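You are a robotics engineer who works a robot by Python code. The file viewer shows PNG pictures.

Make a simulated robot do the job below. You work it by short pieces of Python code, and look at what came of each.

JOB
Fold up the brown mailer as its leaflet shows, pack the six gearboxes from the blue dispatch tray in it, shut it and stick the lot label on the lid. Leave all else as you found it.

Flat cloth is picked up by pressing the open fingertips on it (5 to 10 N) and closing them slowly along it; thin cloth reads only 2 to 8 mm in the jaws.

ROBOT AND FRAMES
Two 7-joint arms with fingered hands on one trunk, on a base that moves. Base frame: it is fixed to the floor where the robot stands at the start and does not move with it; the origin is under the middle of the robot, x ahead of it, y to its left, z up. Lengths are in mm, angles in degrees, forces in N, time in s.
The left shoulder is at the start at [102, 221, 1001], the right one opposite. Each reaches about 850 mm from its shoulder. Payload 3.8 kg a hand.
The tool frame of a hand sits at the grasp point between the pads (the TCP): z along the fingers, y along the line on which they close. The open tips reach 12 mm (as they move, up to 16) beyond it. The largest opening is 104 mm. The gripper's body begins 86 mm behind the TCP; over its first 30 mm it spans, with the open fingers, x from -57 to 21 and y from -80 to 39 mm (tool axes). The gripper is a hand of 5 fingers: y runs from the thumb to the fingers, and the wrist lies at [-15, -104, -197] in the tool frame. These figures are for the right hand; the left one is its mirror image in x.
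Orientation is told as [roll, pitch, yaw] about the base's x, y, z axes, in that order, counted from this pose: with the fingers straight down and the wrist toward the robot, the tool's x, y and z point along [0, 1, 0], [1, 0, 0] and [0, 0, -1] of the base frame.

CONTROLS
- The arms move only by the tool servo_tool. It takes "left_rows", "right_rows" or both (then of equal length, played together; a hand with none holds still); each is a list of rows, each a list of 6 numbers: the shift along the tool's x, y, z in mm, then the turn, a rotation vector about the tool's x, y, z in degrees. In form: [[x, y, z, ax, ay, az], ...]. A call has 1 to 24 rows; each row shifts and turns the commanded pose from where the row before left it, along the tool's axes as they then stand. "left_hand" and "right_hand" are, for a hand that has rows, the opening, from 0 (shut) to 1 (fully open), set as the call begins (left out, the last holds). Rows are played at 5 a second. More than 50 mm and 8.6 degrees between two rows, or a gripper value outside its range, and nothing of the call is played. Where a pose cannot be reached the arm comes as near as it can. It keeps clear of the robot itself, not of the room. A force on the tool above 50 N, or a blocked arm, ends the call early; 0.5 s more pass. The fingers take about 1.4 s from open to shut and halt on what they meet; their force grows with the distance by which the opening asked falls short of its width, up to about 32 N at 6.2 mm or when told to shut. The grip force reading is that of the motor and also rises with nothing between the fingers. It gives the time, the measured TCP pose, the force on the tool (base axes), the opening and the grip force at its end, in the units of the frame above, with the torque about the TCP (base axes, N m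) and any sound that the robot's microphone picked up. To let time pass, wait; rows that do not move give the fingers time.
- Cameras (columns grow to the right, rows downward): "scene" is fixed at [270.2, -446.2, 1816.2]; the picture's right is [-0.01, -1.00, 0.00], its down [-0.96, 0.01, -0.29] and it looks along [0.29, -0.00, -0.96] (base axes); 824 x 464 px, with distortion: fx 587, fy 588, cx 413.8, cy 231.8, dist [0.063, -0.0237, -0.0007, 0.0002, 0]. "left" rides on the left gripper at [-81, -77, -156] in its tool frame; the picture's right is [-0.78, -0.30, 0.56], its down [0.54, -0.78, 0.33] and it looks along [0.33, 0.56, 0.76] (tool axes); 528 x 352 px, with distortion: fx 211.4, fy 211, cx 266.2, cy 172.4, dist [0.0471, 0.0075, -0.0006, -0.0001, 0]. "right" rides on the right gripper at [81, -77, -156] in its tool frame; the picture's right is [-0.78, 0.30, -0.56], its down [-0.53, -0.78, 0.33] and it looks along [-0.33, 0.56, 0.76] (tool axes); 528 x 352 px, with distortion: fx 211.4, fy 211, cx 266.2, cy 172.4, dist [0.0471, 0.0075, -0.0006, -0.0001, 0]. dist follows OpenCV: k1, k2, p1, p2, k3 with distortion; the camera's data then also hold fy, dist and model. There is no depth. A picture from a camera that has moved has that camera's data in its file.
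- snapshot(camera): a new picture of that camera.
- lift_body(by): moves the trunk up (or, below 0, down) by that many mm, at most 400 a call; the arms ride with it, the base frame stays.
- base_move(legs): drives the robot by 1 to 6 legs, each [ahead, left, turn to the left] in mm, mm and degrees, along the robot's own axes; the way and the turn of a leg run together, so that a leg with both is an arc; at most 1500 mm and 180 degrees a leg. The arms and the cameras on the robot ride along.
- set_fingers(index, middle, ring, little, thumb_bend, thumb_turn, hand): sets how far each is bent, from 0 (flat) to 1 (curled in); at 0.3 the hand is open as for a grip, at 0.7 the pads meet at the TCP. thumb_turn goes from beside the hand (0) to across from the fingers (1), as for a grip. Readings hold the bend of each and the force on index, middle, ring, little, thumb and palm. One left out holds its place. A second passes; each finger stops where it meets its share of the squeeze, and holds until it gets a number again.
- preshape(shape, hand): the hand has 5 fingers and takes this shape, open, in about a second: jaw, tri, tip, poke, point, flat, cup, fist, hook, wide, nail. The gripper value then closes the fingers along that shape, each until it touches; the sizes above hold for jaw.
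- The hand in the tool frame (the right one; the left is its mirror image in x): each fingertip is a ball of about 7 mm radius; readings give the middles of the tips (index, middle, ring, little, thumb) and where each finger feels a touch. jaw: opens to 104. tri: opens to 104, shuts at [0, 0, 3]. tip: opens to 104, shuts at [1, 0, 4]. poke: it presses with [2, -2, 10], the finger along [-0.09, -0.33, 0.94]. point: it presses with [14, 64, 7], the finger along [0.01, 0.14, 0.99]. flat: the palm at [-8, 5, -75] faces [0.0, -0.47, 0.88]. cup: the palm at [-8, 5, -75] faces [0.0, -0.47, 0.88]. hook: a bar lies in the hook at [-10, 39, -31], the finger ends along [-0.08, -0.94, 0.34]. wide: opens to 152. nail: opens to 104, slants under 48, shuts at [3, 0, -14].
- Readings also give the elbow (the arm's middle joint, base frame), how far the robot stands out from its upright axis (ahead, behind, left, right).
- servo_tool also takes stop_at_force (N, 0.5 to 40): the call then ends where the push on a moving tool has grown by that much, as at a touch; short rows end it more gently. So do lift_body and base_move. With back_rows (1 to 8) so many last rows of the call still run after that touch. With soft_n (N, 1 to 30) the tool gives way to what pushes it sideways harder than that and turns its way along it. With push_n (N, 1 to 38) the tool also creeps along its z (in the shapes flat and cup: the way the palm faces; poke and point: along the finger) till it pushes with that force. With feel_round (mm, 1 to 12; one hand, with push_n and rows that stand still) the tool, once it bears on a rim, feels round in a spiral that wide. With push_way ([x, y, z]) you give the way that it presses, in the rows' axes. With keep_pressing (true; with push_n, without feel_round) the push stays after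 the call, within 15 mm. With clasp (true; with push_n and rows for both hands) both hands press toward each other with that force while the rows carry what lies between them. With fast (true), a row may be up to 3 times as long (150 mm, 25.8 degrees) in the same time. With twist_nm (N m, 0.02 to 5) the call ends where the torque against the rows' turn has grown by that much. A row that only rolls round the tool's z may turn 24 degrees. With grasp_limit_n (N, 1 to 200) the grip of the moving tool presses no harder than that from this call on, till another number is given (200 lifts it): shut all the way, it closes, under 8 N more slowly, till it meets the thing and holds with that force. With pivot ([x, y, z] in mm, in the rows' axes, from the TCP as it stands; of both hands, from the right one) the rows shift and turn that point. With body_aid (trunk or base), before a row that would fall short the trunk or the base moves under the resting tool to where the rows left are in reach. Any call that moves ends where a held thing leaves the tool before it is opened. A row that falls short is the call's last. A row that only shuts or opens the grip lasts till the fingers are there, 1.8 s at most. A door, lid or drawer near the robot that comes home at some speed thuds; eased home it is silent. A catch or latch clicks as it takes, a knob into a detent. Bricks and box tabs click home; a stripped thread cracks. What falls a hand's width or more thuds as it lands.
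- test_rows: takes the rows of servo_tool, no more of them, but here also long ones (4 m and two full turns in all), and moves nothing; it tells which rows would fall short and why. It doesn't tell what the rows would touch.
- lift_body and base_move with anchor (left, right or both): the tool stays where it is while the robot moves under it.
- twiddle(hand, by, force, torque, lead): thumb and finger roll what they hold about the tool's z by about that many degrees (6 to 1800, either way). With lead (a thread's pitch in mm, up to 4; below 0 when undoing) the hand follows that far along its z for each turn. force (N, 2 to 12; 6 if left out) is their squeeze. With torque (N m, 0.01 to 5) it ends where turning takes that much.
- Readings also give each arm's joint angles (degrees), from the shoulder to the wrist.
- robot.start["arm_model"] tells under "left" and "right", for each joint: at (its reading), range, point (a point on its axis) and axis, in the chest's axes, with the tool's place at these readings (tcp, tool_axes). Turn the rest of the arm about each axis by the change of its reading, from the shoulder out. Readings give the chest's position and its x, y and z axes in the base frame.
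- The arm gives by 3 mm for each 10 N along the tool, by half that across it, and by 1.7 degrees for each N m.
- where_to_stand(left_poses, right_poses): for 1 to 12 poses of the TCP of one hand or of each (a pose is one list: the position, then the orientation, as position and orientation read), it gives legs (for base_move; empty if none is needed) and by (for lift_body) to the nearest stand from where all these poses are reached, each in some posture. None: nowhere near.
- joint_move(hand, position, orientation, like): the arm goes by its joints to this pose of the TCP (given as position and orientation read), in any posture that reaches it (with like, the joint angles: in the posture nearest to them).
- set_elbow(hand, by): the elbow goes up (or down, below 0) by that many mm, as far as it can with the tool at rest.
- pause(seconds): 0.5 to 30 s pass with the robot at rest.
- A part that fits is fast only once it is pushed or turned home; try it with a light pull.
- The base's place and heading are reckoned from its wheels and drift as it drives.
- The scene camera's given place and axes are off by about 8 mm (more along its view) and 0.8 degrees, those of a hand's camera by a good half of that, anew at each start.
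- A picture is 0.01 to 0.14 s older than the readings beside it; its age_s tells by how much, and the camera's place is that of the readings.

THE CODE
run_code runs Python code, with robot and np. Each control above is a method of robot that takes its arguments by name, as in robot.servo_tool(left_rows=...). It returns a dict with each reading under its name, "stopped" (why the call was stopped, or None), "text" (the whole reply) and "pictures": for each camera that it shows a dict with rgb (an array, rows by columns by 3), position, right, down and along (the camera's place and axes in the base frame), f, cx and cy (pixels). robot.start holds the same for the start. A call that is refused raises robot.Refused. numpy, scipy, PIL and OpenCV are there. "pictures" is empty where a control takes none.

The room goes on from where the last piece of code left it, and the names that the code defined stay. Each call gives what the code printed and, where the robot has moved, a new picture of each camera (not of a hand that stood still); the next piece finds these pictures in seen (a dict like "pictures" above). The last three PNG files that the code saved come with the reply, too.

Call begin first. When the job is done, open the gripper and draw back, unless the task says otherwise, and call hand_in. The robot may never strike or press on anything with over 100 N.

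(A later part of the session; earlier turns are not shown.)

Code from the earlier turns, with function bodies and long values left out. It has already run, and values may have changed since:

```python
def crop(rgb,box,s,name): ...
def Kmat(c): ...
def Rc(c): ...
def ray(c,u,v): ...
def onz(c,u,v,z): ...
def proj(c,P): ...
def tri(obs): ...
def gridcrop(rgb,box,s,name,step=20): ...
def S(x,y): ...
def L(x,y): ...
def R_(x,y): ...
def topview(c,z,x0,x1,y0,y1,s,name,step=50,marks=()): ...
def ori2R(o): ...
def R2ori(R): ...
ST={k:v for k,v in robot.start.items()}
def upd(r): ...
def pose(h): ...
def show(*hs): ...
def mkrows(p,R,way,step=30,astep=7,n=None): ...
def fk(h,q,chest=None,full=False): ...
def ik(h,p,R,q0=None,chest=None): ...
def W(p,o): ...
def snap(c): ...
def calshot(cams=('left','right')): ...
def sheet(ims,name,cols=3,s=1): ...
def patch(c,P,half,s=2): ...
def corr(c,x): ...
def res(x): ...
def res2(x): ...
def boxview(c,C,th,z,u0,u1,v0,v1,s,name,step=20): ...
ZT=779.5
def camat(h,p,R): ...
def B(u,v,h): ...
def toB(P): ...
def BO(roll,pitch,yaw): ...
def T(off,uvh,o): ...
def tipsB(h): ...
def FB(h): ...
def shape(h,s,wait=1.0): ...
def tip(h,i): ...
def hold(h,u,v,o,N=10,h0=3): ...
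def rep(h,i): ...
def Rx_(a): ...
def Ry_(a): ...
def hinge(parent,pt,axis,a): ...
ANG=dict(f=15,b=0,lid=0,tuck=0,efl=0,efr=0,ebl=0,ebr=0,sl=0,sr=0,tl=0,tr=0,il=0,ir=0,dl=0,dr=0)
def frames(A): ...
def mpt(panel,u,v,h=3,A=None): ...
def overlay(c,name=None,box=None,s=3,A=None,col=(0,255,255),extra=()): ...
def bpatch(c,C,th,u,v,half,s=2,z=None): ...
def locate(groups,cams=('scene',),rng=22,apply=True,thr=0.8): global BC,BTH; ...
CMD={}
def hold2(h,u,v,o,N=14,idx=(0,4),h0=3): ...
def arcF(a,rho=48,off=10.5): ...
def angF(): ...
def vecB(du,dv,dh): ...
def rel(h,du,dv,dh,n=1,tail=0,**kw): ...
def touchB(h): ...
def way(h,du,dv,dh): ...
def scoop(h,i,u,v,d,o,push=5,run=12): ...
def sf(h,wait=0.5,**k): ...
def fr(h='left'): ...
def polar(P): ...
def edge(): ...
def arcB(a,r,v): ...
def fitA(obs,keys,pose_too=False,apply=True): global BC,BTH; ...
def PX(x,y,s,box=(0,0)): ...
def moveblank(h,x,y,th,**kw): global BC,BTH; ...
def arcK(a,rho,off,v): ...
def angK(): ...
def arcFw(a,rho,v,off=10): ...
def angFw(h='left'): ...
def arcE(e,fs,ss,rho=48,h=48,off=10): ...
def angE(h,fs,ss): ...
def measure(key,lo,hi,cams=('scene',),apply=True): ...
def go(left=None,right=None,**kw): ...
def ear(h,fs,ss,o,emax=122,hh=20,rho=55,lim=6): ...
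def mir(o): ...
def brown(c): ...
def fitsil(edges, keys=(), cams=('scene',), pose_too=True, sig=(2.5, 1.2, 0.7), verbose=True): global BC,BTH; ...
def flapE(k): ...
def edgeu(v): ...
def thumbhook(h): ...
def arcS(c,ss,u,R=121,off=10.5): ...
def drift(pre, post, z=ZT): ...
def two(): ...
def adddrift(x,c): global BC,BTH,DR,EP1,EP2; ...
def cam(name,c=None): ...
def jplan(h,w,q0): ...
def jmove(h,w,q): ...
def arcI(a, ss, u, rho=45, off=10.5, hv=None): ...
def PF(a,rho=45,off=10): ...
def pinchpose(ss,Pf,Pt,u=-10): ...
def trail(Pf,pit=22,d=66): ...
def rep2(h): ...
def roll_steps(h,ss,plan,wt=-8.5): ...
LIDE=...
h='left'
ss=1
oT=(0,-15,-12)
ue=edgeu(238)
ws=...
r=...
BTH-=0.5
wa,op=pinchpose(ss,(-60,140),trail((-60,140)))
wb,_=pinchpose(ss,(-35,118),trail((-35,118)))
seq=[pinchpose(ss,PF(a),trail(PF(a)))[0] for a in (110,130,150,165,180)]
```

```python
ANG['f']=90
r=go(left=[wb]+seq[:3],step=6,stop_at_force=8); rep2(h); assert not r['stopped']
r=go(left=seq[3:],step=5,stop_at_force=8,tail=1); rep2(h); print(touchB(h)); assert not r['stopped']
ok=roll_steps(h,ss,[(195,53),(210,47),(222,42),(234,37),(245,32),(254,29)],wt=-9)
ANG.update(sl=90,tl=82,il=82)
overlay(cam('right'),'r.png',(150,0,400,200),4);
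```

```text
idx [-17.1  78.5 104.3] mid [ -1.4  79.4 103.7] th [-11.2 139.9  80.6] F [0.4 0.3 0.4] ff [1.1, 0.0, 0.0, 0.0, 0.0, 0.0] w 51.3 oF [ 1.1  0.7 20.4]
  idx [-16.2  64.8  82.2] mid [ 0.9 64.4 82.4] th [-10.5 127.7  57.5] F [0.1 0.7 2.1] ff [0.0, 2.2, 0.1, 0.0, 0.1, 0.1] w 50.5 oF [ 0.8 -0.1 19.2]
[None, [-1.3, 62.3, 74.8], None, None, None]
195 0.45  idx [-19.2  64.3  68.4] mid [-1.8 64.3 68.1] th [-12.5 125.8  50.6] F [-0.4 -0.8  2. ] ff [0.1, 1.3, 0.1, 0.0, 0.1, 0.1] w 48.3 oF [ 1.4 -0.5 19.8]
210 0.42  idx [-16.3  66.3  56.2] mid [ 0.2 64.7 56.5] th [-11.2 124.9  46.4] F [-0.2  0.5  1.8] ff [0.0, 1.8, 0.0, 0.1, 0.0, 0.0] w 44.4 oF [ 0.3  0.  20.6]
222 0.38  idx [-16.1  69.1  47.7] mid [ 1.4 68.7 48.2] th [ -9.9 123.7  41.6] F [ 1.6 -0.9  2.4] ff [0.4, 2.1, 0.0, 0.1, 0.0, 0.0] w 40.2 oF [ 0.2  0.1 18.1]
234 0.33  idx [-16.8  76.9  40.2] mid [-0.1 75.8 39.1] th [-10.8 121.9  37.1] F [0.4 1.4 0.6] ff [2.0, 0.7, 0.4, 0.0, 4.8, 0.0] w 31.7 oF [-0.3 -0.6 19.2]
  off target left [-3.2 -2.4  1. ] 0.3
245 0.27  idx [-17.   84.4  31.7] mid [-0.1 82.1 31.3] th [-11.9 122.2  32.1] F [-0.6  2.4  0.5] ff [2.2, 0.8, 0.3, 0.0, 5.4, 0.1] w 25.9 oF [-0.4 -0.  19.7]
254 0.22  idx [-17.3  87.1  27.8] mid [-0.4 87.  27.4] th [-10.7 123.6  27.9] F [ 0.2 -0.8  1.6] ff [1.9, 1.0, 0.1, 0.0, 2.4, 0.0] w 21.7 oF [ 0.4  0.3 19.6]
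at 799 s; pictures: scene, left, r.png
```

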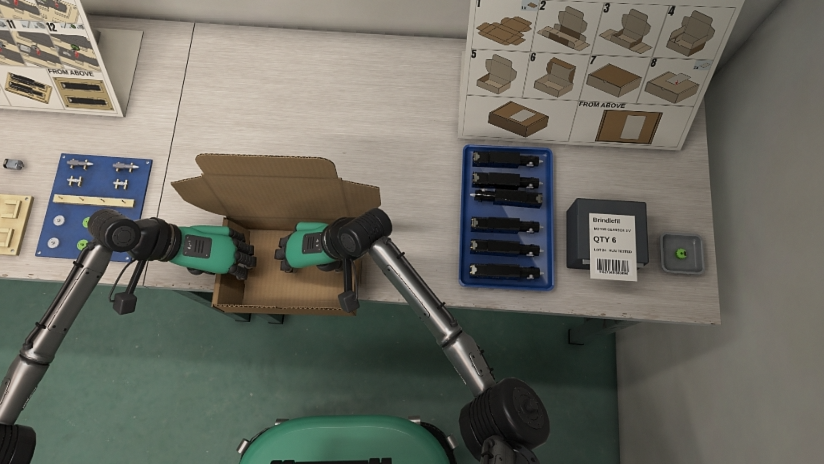

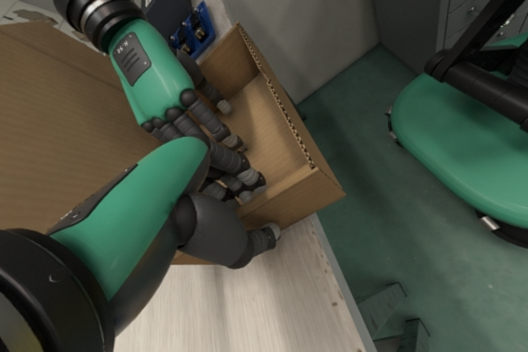

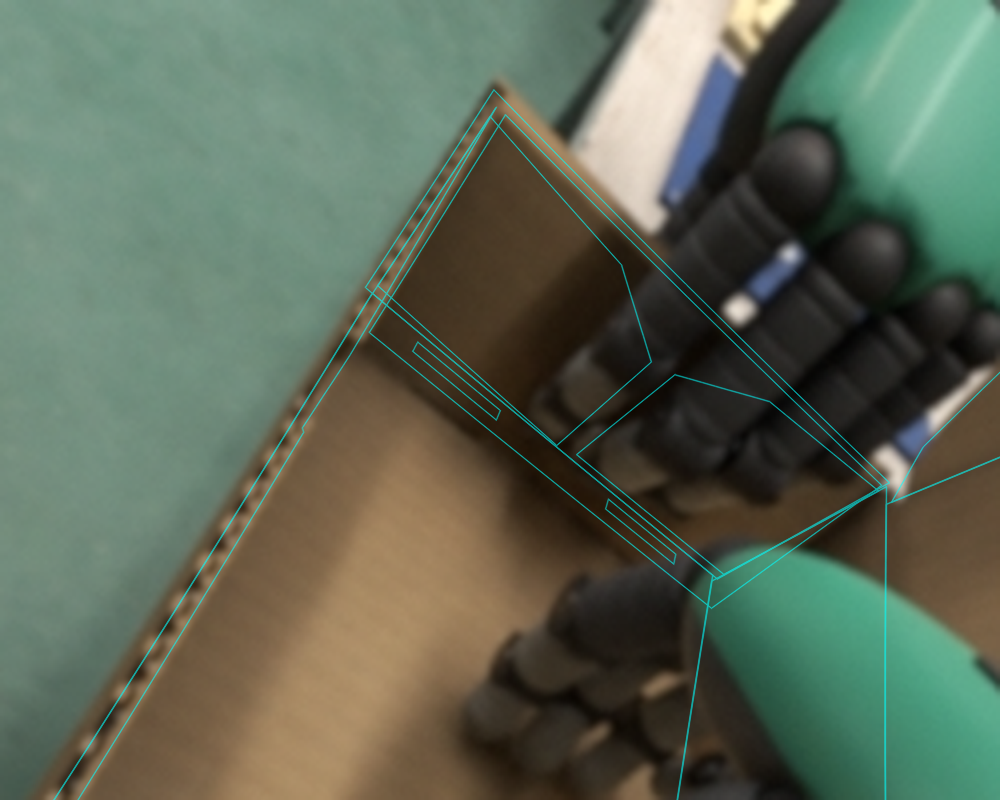

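```python
rel('left',0,4,0,2,tail=1); rep2(h)
r=upd(robot.servo_tool(left_rows=[[0]*6]*8,left_hand=0.0,grasp_limit_n=200)); rep2(h)
f=FB(h)[1]
if abs(f)>3: rel('left',0,float(np.clip(f*0.4,-3,3)),0,2,tail=3); rep2(h)
r=upd(robot.servo_tool(left_rows=[[0]*6]*5,left_hand=0.2)); rep2(h)
r=upd(robot.servo_tool(left_rows=[[0]*6]*5,left_hand=0.4)); rep2(h)
ANG.update(sl=90,tl=90,il=90,efl=90,ebl=90,efr=90,ebr=90)
overlay(cam('right'),'r.png',(150,0,400,200),4);
```

```text
idx [-17.8  89.7  27.8] mid [-1.2 89.8 28.1] th [-11.6 123.9  29.9] F [ 0.2 -2.9  2.2] ff [5.3, 3.0, 0.4, 0.0, 5.8, 0.0] w 21.8 oF [ 0.2 -0.3 20. ]
  idx [-17.8 102.2  26. ] mid [ -0.1 101.7  27.2] th [-10.9 120.1  28.7] F [ 1.1  4.7 -0.7] ff [13.1, 4.7, 2.1, 1.7, 26.6, 0.1] w 11.3 oF [ 0.7 -1.3 20.4]
  idx [-17.8 102.5  26.2] mid [ -0.6 101.8  27.2] th [-10.9 120.4  28.9] F [ 0.8  2.8 -0.5] ff [13.8, 4.9, 3.2, 1.6, 25.9, 0.0] w 10.5 oF [-0.3 -1.2 21.4]
TXT: heard: click, click
  idx [-15.9  95.1  25.8] mid [ 1.2 94.8 26.3] th [-10.2 129.7  27.9] F [-0.3 -0.  -0.1] ff [0.0, 0.0, 0.1, 0.1, 0.0, 0.1] w 20.2 oF [-0.6 -2.  20.2]
  idx [-15.5  83.7  26.6] mid [ 0.9 84.7 26. ] th [-10.3 141.5  27.4] F [ 0.3 -0.4  0.3] ff [0.0, 0.0, 0.0, 0.0, 0.1, 0.0] w 41.0 oF [-0.2 -0.2 20.3]
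at 807 s; pictures: scene, left, r.png
```

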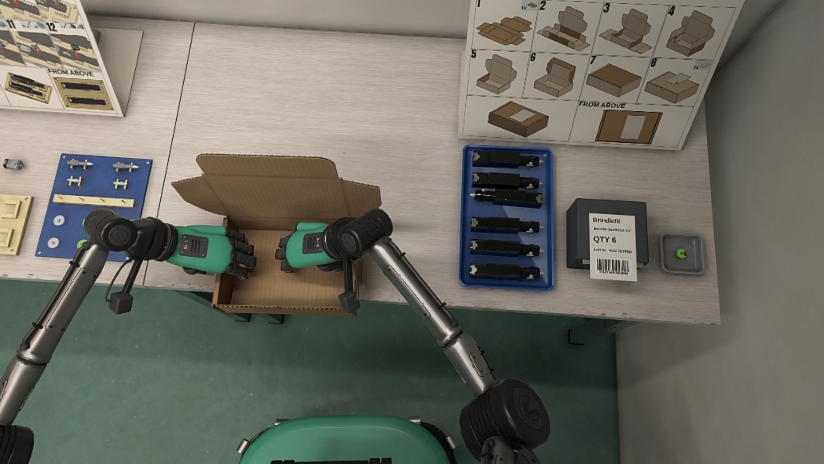

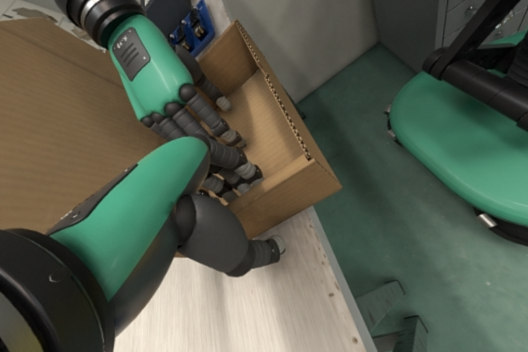

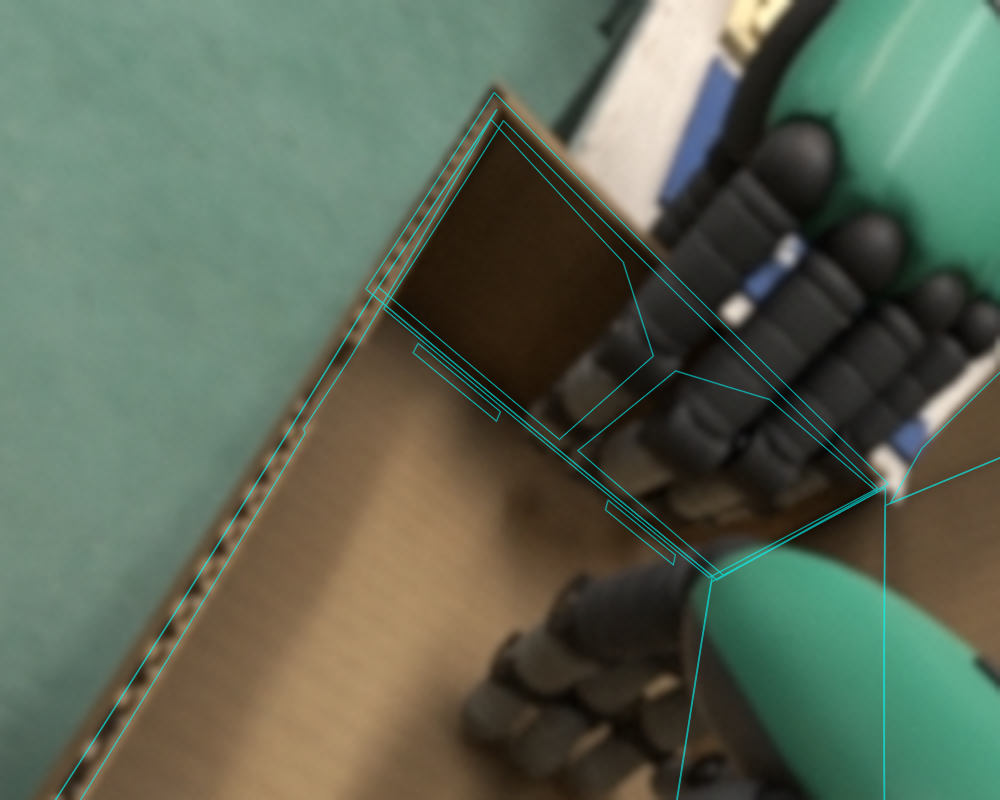

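```python
r=upd(robot.servo_tool(left_rows=[[0]*6]*8,left_hand=0.0,grasp_limit_n=12)); rep2('left')
rel('right',0,0,20,4); CMD.pop('right',None)
go(right=[T([0,0,0],(0,-45,115),(0,0,88)),T([0,0,0],(0,-290,150),(0,0,60))])
moveblank('left',565,-275,-3.0)
r=upd(robot.servo_tool(left_rows=[[0]*6]*6,left_hand=0.4,grasp_limit_n=200)); rep2('left')
rel('left',0,0,90,5); go(left=T([0,0,0],(-20,230,150),(0,0,-60)))
BOXE=[('base',(-77.5,-110),(-77.5,110)),('sl',(-75,182),(75,182)),('sr',(-75,-182),(75,-182))]
fitsil(BOXE+LIDE,keys=('lid',))
overlay(cam('scene'),'s.png',(180,80,480,340)); crop(snap('right')['rgb'],(0,0,528,352),2.5,'r.png')
```

```text
idx [-16.6 101.6  27.6] mid [  0.5 101.3  27.1] th [-10.7 121.6  27.8] F [ 0.9 -3.9  0. ] ff [7.4, 2.6, 2.3, 2.0, 10.7, 0.0] w 4.2 oF [ 0.  -0.3 20. ]
  idx [-17.4  82.   24.9] mid [-1.3 82.3 26.3] th [-11.8 140.3  27.3] F [-0.2 -0.4  0.4] ff [0.1, 0.0, 0.0, 0.1, 0.0, 0.1] w 40.3 oF [ 0.9 -0.3 -0.2]
box [ 572.8 -273.   782.6] 0.86 {'lid': -6.5} score 0.255
at 825 s; pictures: scene, right, left, s.png, r.png
```

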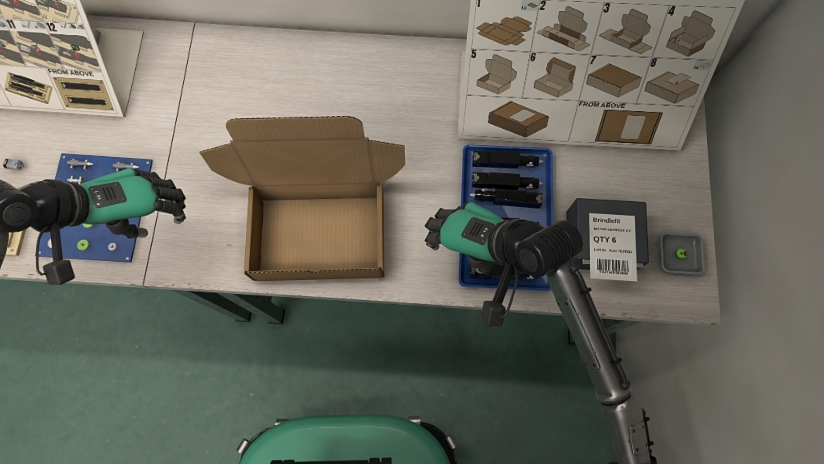

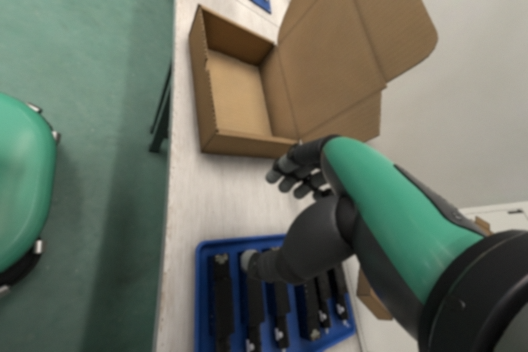

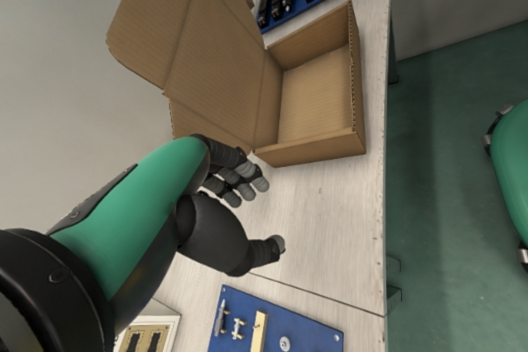

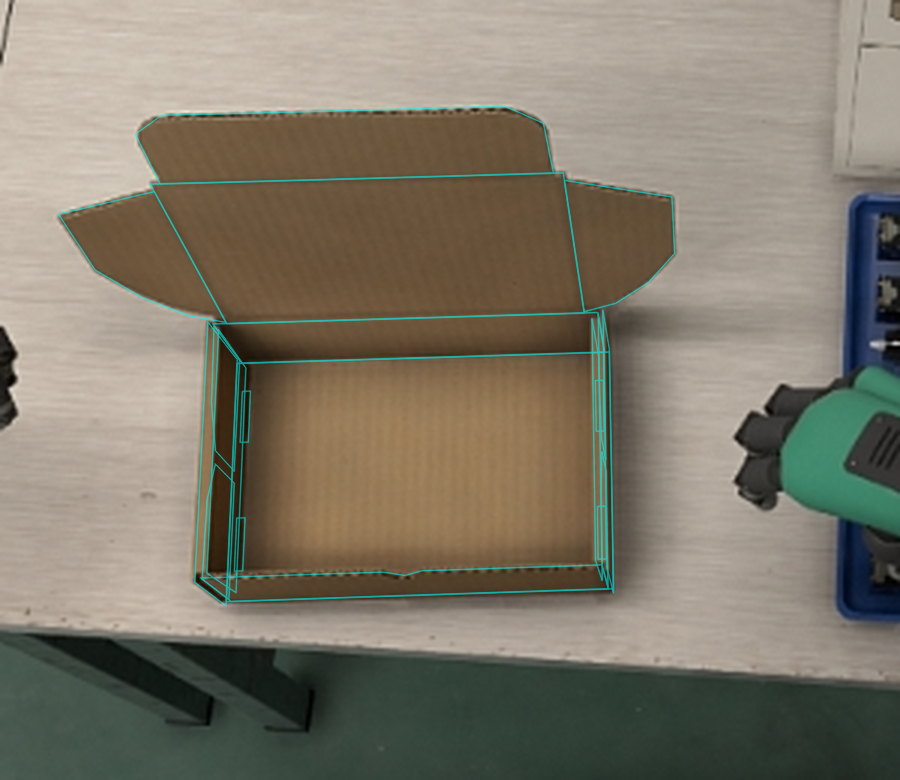

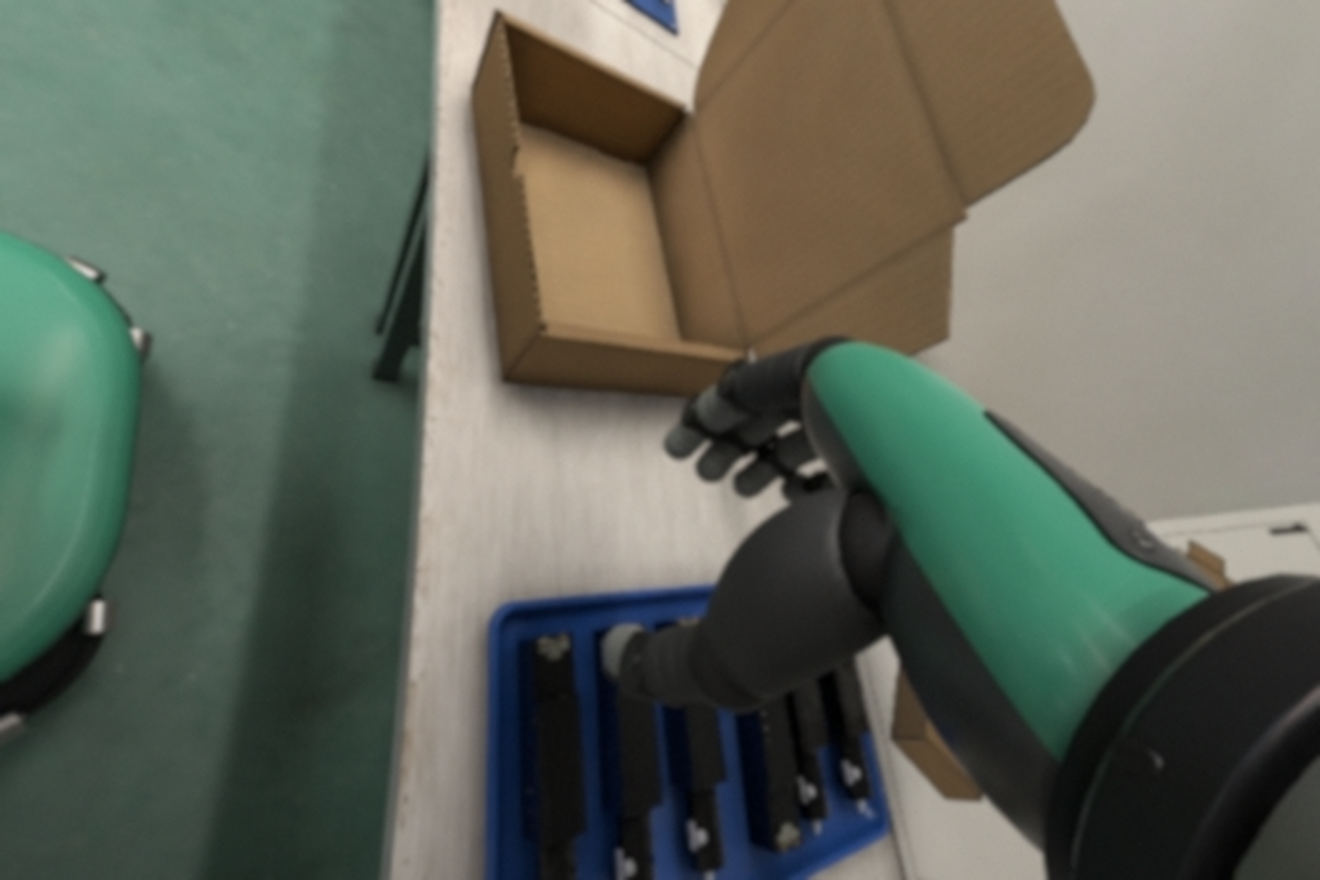

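```python
go(left=W([520,20,1010],[0,0,-45]),right=W([520,-680,1020],[0,0,10]))
r=upd(robot.lift_body(by=-90)); CMD.clear(); show(); print(ST['chest position'])
GP=[]
for w in [W([520,-700,880],[0,0,-4]),W([600,-720,880],[0,0,15]),W([480,-640,860],[30,0,-4])]:
    go(right=w,tail=2); GP.append(cam('right'))
go(right=W([420,-800,1000],[0,0,0]),tail=1); GS=cam('scene')
sheet([g['rgb'] for g in GP],'g.png',2,1.7)
topview(GS,ZT+25,440,780,-720,-490,4,'gt.png',step=20);
```

```text
left p [518.9  19.7 922.1] o [  0.1  -0.1 -44.7] F [-0.3 -0.6 -0.1] w 40.3 ff [0.0, 0.0, 0.1, 0.0, 0.0, 0.0] q [39, 63, -9, 114, 84, -82, -15]
right p [ 519.9 -679.8  929.4] o [ 0.1 -0.2 10. ] F [ 0.6 -0.1 -0.2] w 64.8 ff [0.1, 0.0, 0.1, 0.0, 0.0, 0.0] q [17, 67, 18, 110, 72, -80, 3]
[52.4, -257.3, 1093.2]
at 835 s; pictures: scene, right, left, g.png, gt.png
```

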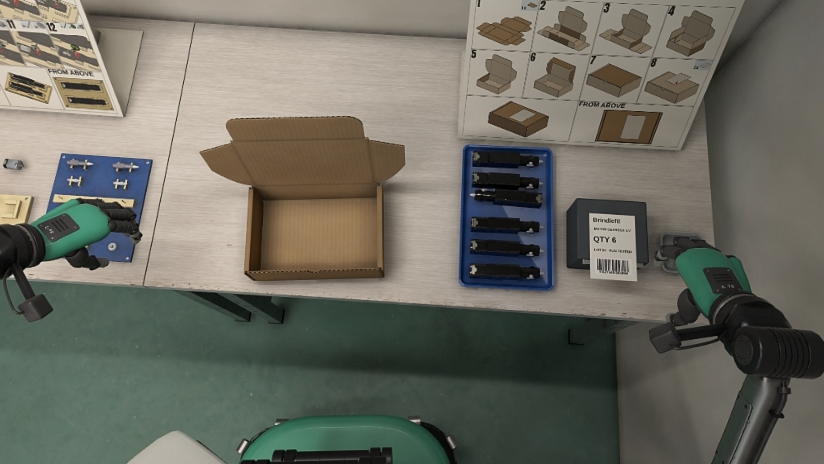

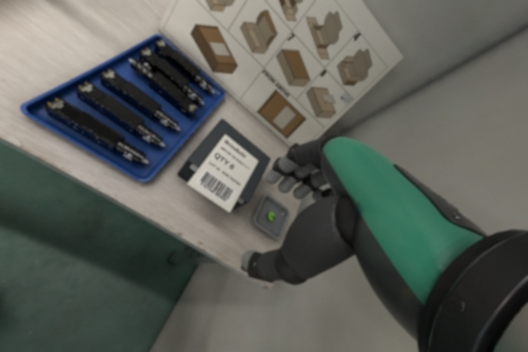

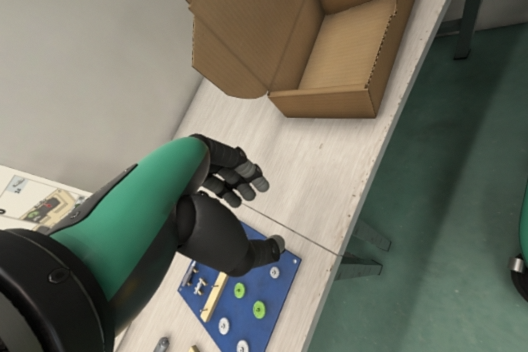

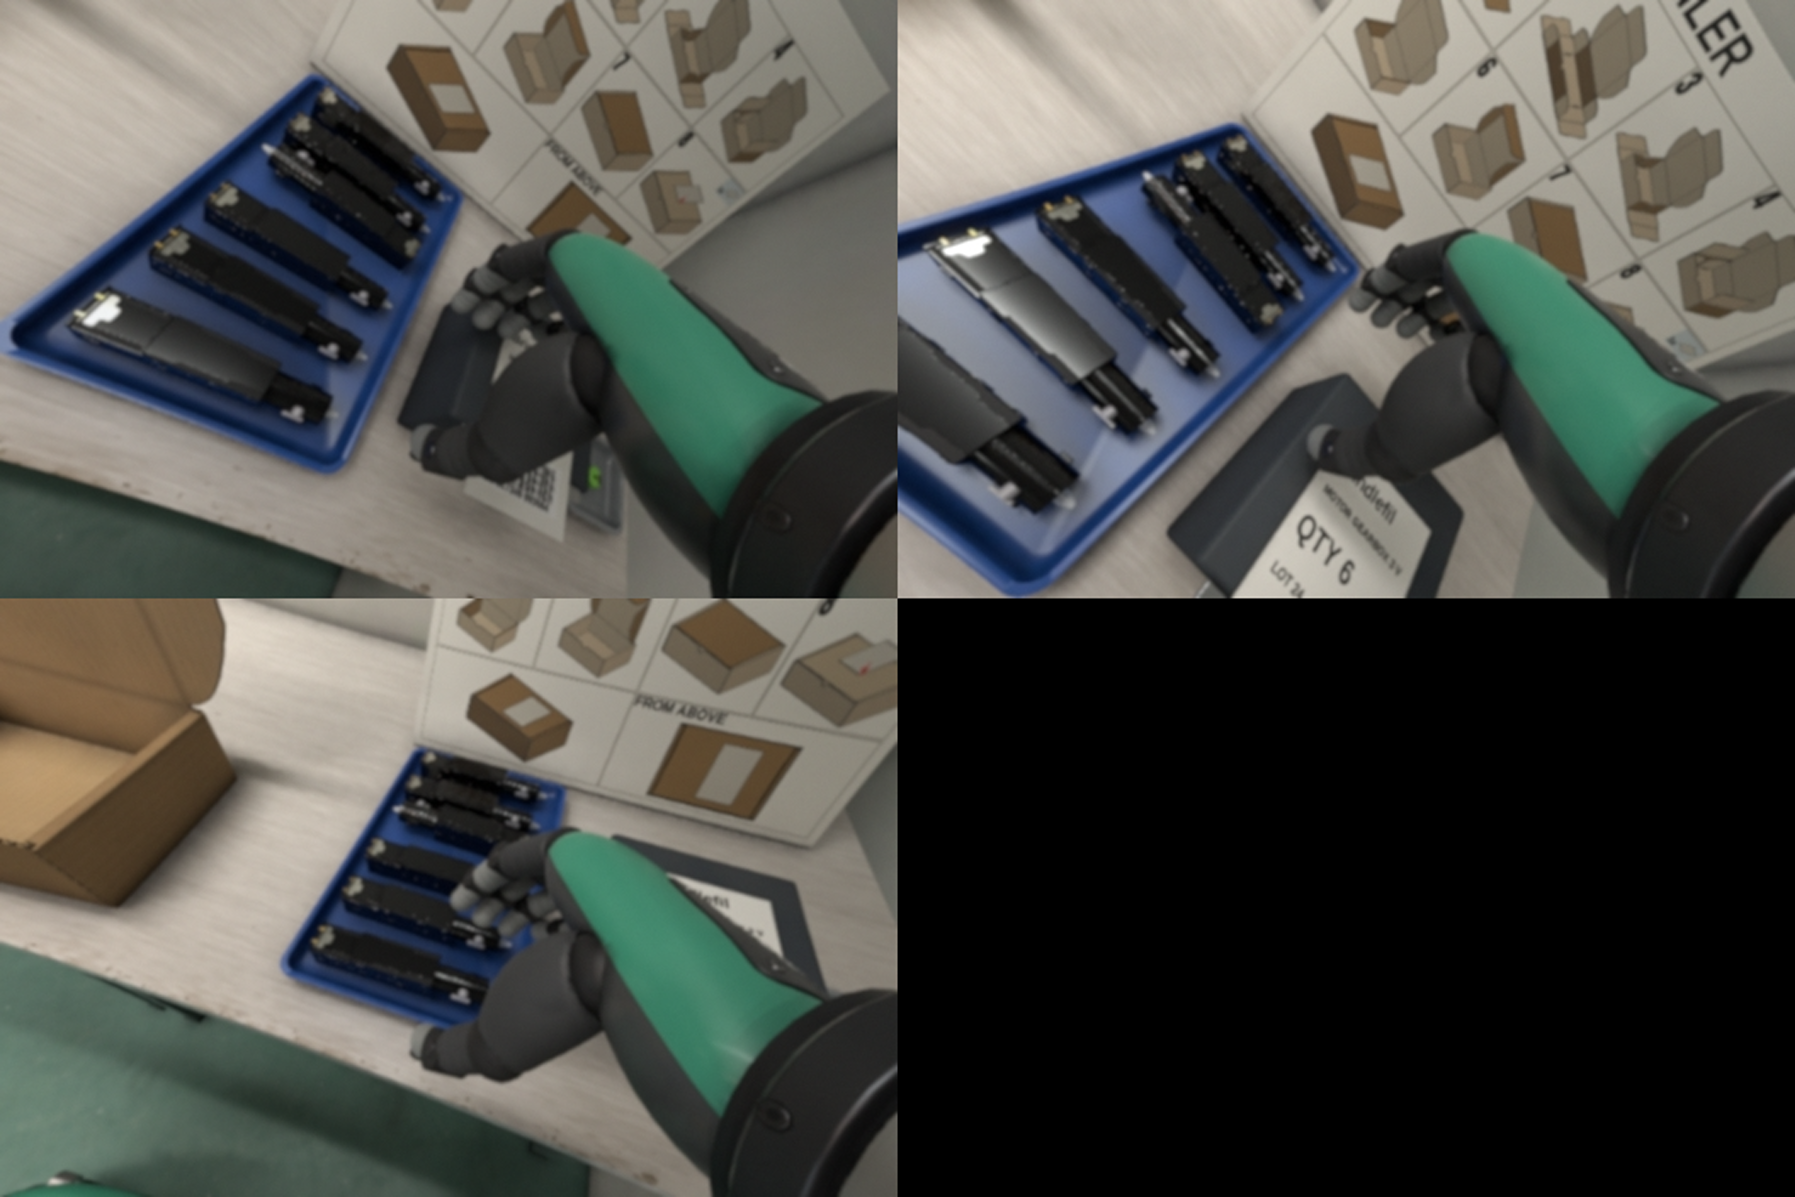

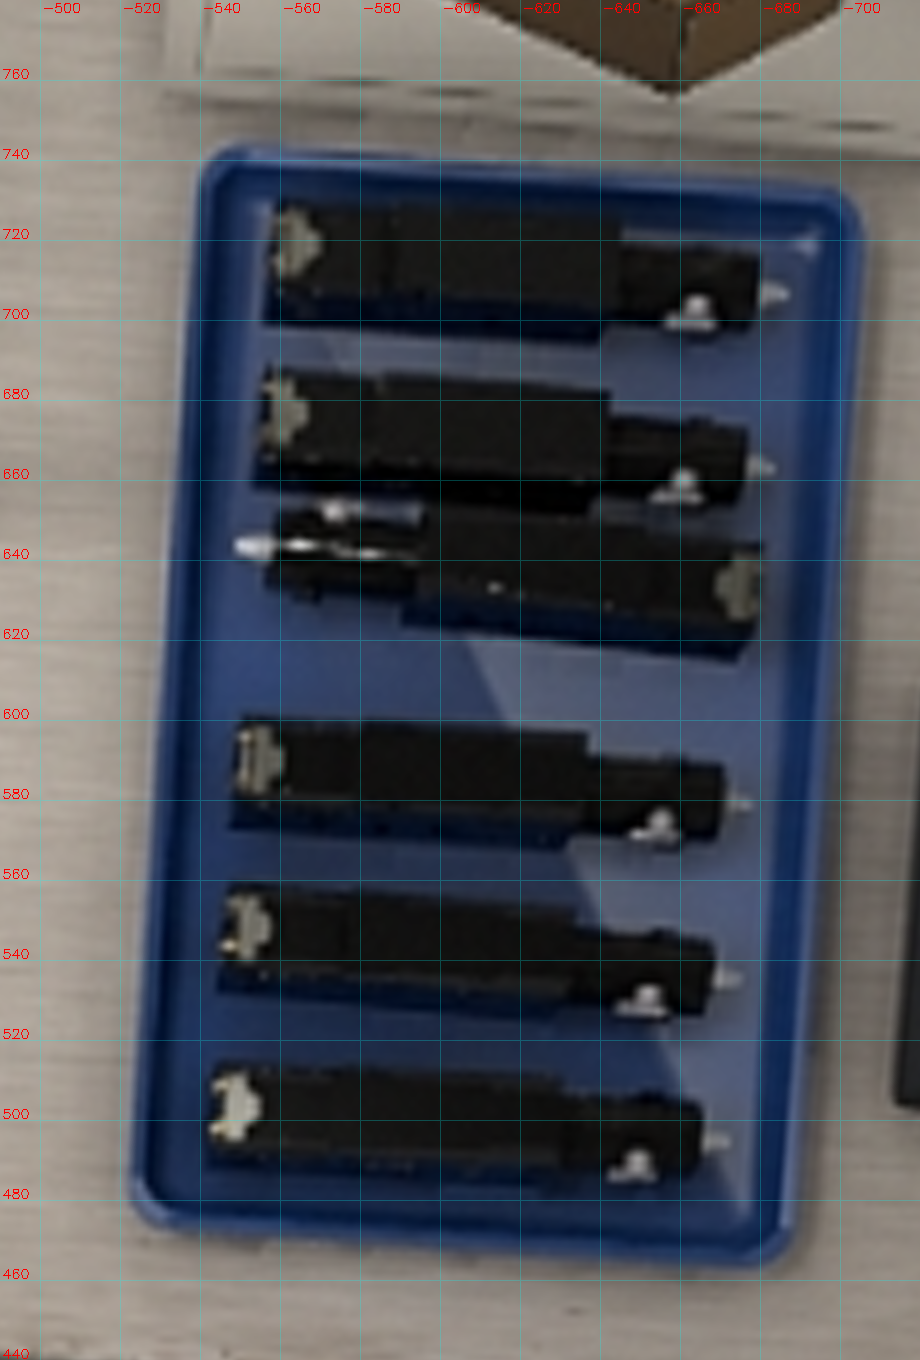

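```python
def G(i,x,y): return (GP[i],*PX(x-(898 if i==1 else 0),y-(598 if i==2 else 0),1.7))
def GT(X,Y): return (GS,*proj(GS,[780-Y/4,-490-X/4,ZT+25])[0])
for n,o in {'G1':[GT(236,1105),G(0,103,311),G(2,322,939)],'G2':[GT(250,928),G(0,174,243),G(1,966,245),G(2,353,890)],'G3':[GT(260,760),G(0,226,197),G(1,1063,212),G(2,377,850)],'G5':[GT(286,413),G(0,303,127),G(1,1192,163)],'G6':[GT(294,243),G(0,327,99),G(1,1235,147)],'G4':[GT(738,587),G(0,410,246),G(1,1268,314)],'shaft2':[GT(730,978),G(0,362,356),G(1,1150,430)],'trayFR':[GT(775,1250),G(0,335,466),G(1,1020,590)]}.items():
    print(n,tri(o),tri(o[1:]))
r_=cam('right'); crop(r_['rgb'],(160,100,300,250),7,'r.png'); crop(GS['rgb'],(555,185,665,295),9,'s.png')
```

```text
G1 (array([ 500.5, -548.5,  806.1]), [2.8, 1.4, 1.8]) (array([ 498.3, -549.2,  808.6]), [0.7, 0.7])
G2 (array([ 544.1, -551.7,  807.2]), [3.1, 0.3, 1.8, 1.8]) (array([ 542.7, -552. ,  808. ]), [1.2, 0.7, 1.1])
G3 (array([ 586.7, -554.6,  805.2]), [3.0, 0.1, 2.7, 0.8]) (array([ 582.5, -556.6,  810.7]), [0.9, 0.4, 0.9])
G5 (array([ 674.9, -560.9,  803.1]), [2.3, 1.4, 3.0]) (array([ 663.1, -564.8,  815.6]), [0.3, 0.3])
G6 (array([ 719.1, -562.6,  800. ]), [2.4, 0.3, 2.6]) (array([ 709. , -564.8,  808.7]), [0.5, 0.5])
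G4 (array([ 632.9, -674.7,  800.2]), [1.9, 1.5, 3.1]) (array([ 625.1, -672.6,  810.8]), [1.7, 1.7])
shaft2 (array([ 532.1, -672.3,  805.3]), [3.1, 1.5, 1.9]) (array([ 531.1, -672.6,  802.9]), [0.7, 0.7])
trayFR (array([ 465.7, -681. ,  812.3]), [0.9, 1.1, 0.3]) (array([ 465.4, -681. ,  810.1]), [0.6, 0.6])
at 835 s; pictures: r.png, s.png
```

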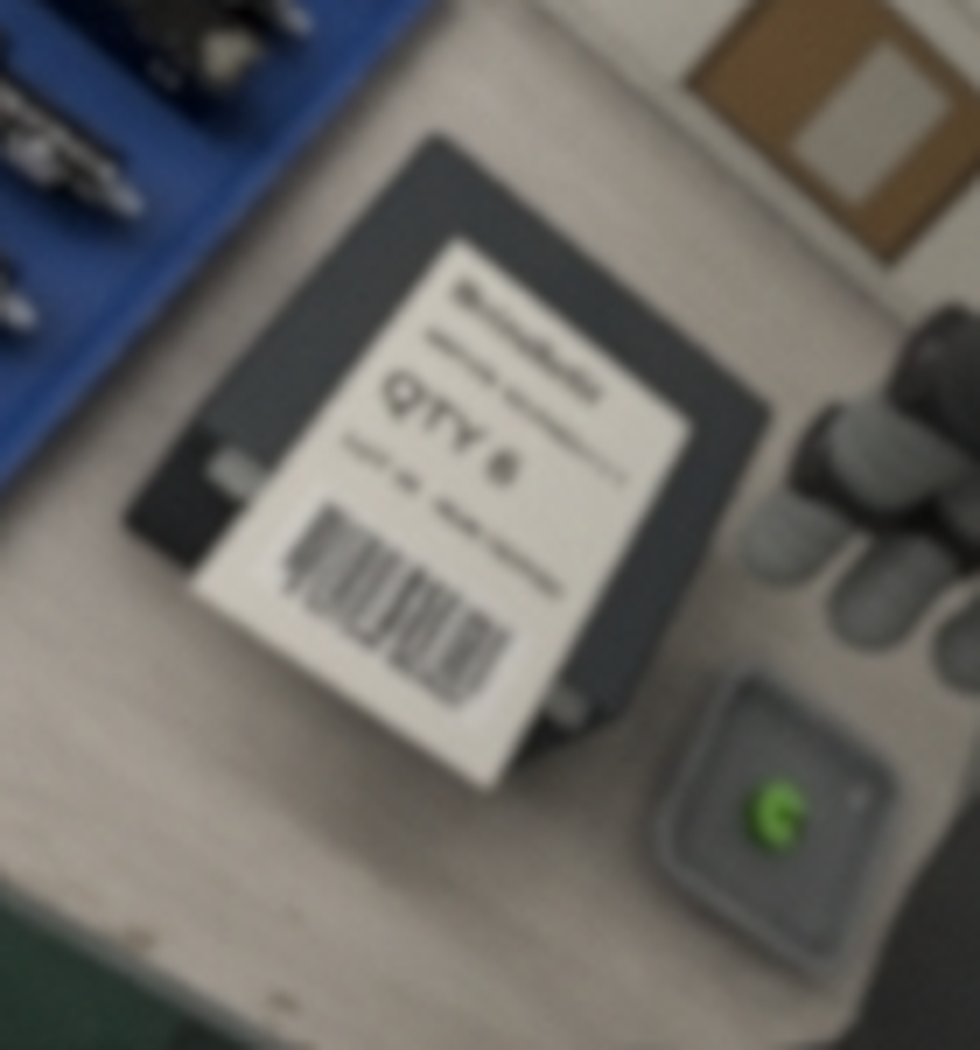

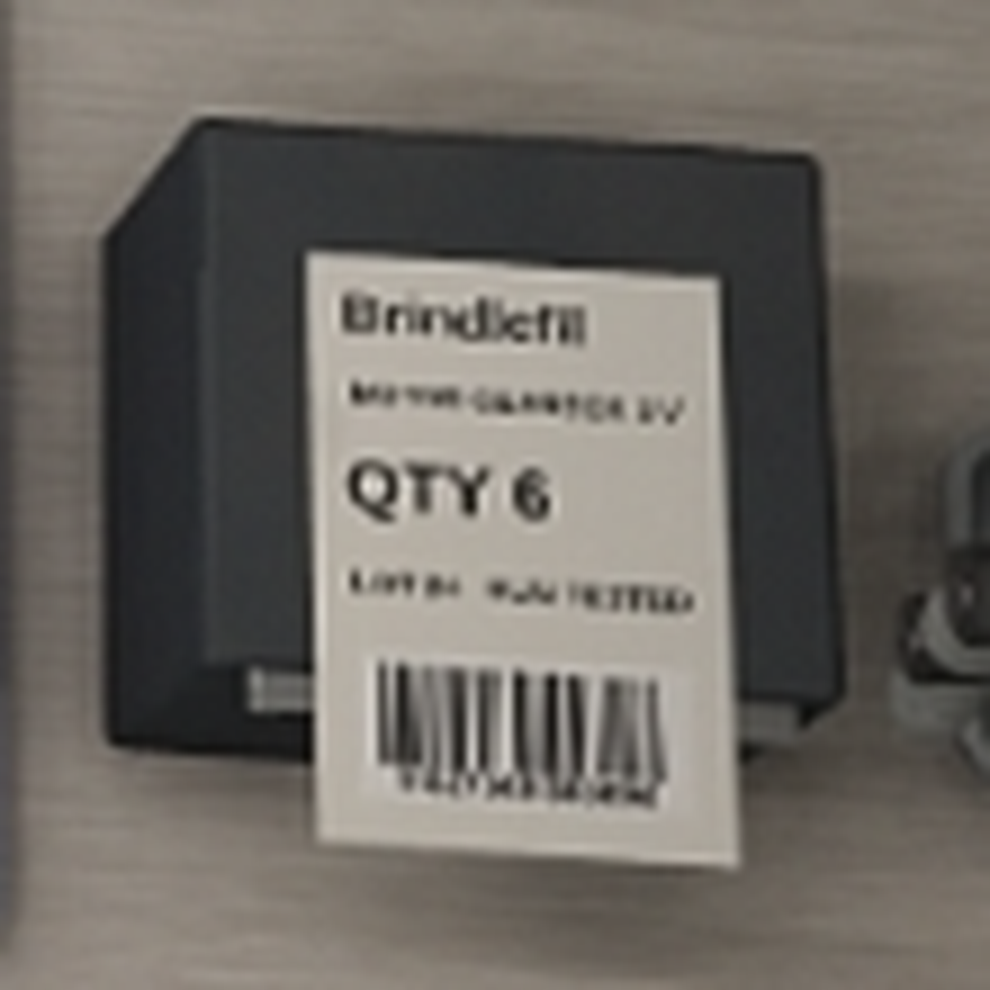

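```python
h='right'
def gpick(x,y,yaw,z=802.5,op=0.28,F=14,pitch=0):
    go(right=W([x,y,875],[0,pitch,yaw]),right_hand=op,grasp_limit_n=200,tail=1)
    go(right=W([x,y,822],[0,pitch,yaw]),step=20,tail=2)
    r=go(right=W([x,y,z],[0,pitch,yaw]),step=4,stop_at_force=4,tail=1); show('right')
    return r
def gclose(F=14):
    upd(robot.servo_tool(right_rows=[[0]*6]*7,right_hand=0.0,grasp_limit_n=F)); print(ST['right_width'],ST['right_finger forces'],ST['right_fingertips'],ST['right_force'],ST.get('right_touch'))
go(right=W([500,-620,930],[0,0,-4]))
r=gpick(543.5,-586,-4)
crop(snap('right')['rgb'],(130,60,400,330),4,'r.png')
```

```text
off target right [ 1.6 -0.4 -3.2] 0.4
STOPPED: stopped in row 6 (right hand): the force on the tool changed by as much as was asked; the commanded pose now lies on the row's line, as far along as the tool got
right p [ 543.4 -585.5  811.3] o [-0.1 -0.6 -3.8] F [-0.4 -0.2  1.3] w 28.0 ff [0.1, 1.2, 0.1, 0.1, 0.0, 0.0] q [-30, 109, 23, 118, 55, -41, 65]
at 841 s; pictures: scene, right, r.png
```

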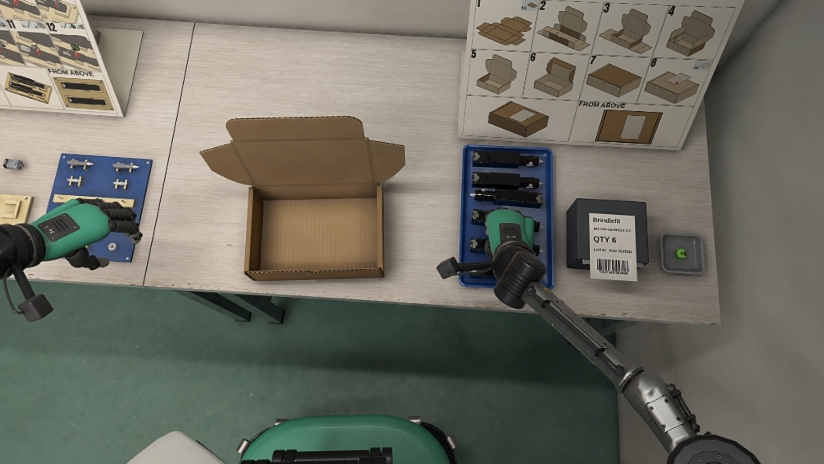

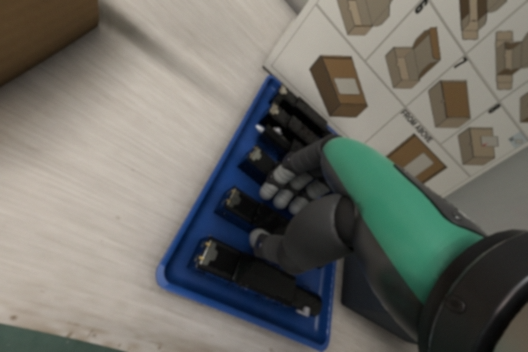

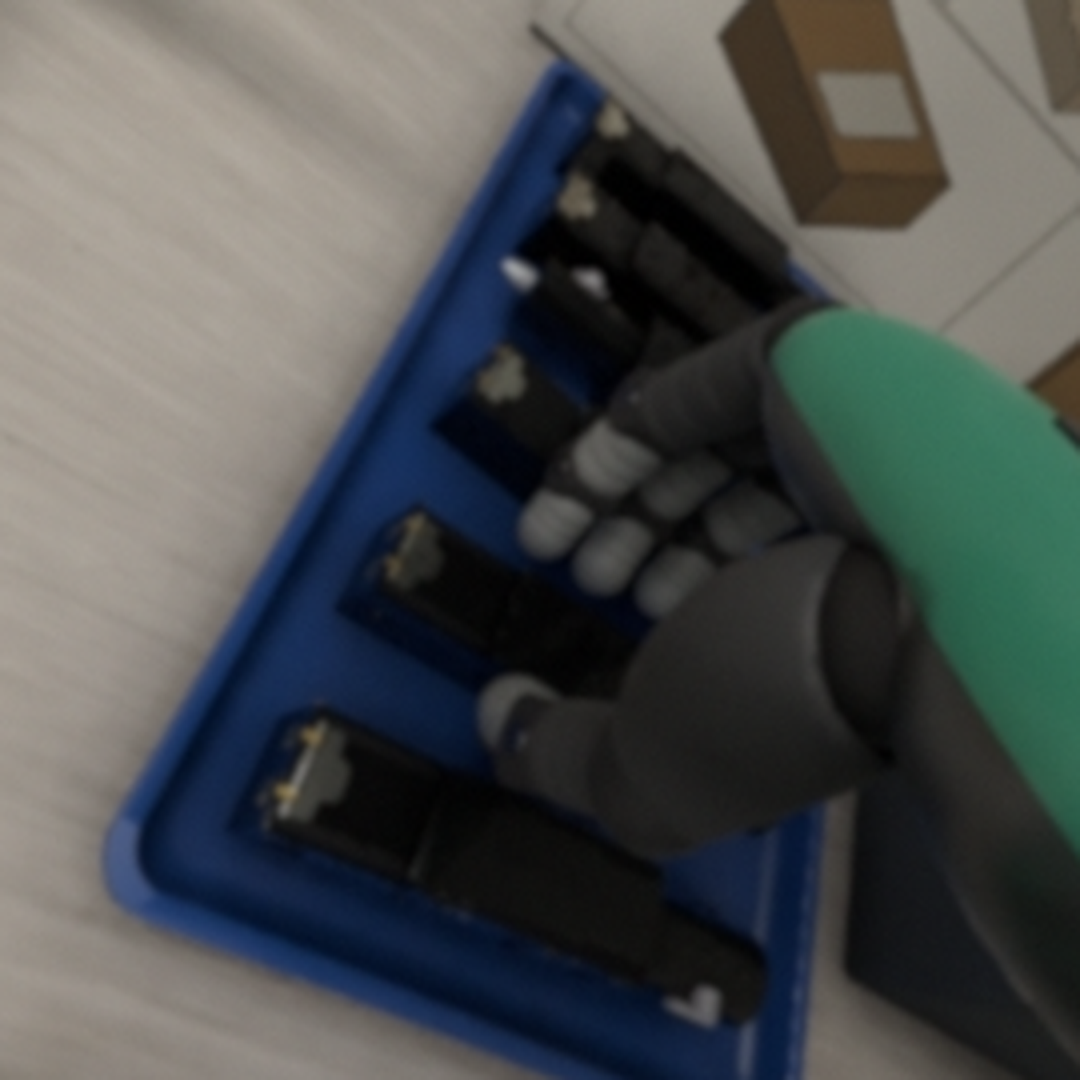

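```python
def touchW(h):
    p,R=pose(h); return [None if t is None else (p+R@np.array(t)).round(1).tolist() for t in ST.get(h+'_touch',[])]
def tipsW(h):
    p,R=pose(h); return np.array([p+R@np.array(t) for t in ST[h+'_fingertips']])
print(ST['right_touch'],touchW('right')); print(tipsW('right'))
c=cam('right'); topview(c,808,470,620,-660,-520,7,'t.png',step=10);
```

```text
[None, [-11.8, 36.1, 1.9], None, None, None] [None, [578.7, -599.7, 809.8], None, None, None]
[[ 565.5 -581.3  808.2]
 [ 564.  -597.6  807.2]
 [ 565.2 -614.8  811.7]
 [ 564.3 -628.7  824.2]
 [ 521.7 -585.4  807.7]]
at 841 s; pictures: t.png
```

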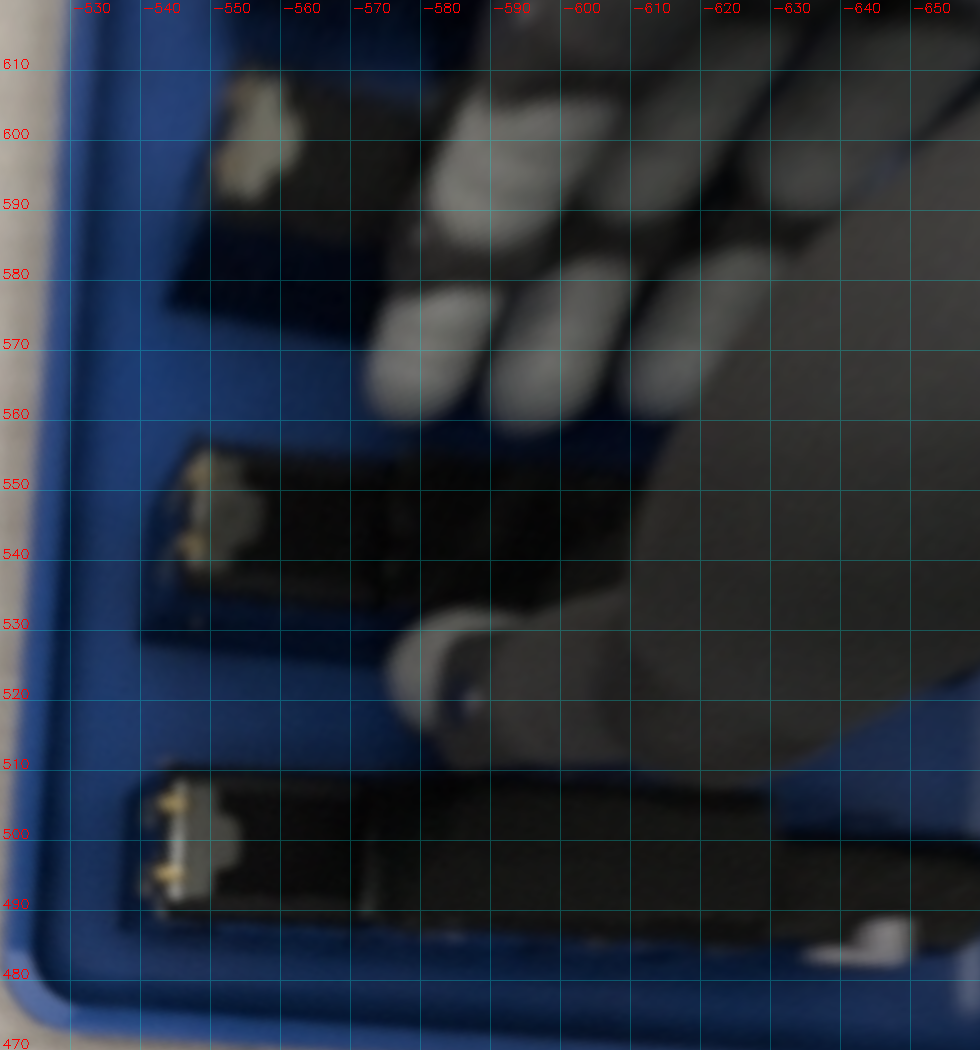

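```python
r=go(right=W([541.5,-586,805],[0,0,-4]),step=2,stop_at_force=6,tail=2); show('right'); print(touchW('right'))
gclose(14); print(touchW('right'))
```

```text
STOPPED: stopped in row 5 (right hand): the force on the tool changed by as much as was asked; the commanded pose now lies on the row's line, as far along as the tool got
right p [ 542.9 -585.8  811.1] o [-0.2 -1.  -3.8] F [0.6 0.  2.1] w 28.4 ff [0.0, 1.7, 0.1, 0.1, 0.0, 0.0] q [-30, 109, 23, 118, 54, -41, 65]
[None, [579.6, -599.5, 809.4], None, None, None]
17.3 [8.2, 4.4, 2.6, 0.0, 13.3, 0.0] [[6.4, 16.1, 4.0], [-11.7, 15.7, 3.9], [-28.8, 11.8, 0.7], [-41.7, 11.5, -11.9], [0.7, -17.3, 3.7]] [-0.4, 0.1, 1.9] [[7.6, 11.1, 3.8], [-9.7, 8.4, 4.2], [-27.0, 5.8, 0.7], None, [0.1, -13.5, 2.7]]
[[554.3, -580.8, 807.2], [550.5, -597.9, 806.8], [546.7, -614.9, 810.3], None, [529.3, -586.6, 807.9]]
at 844 s; pictures: scene, right
```

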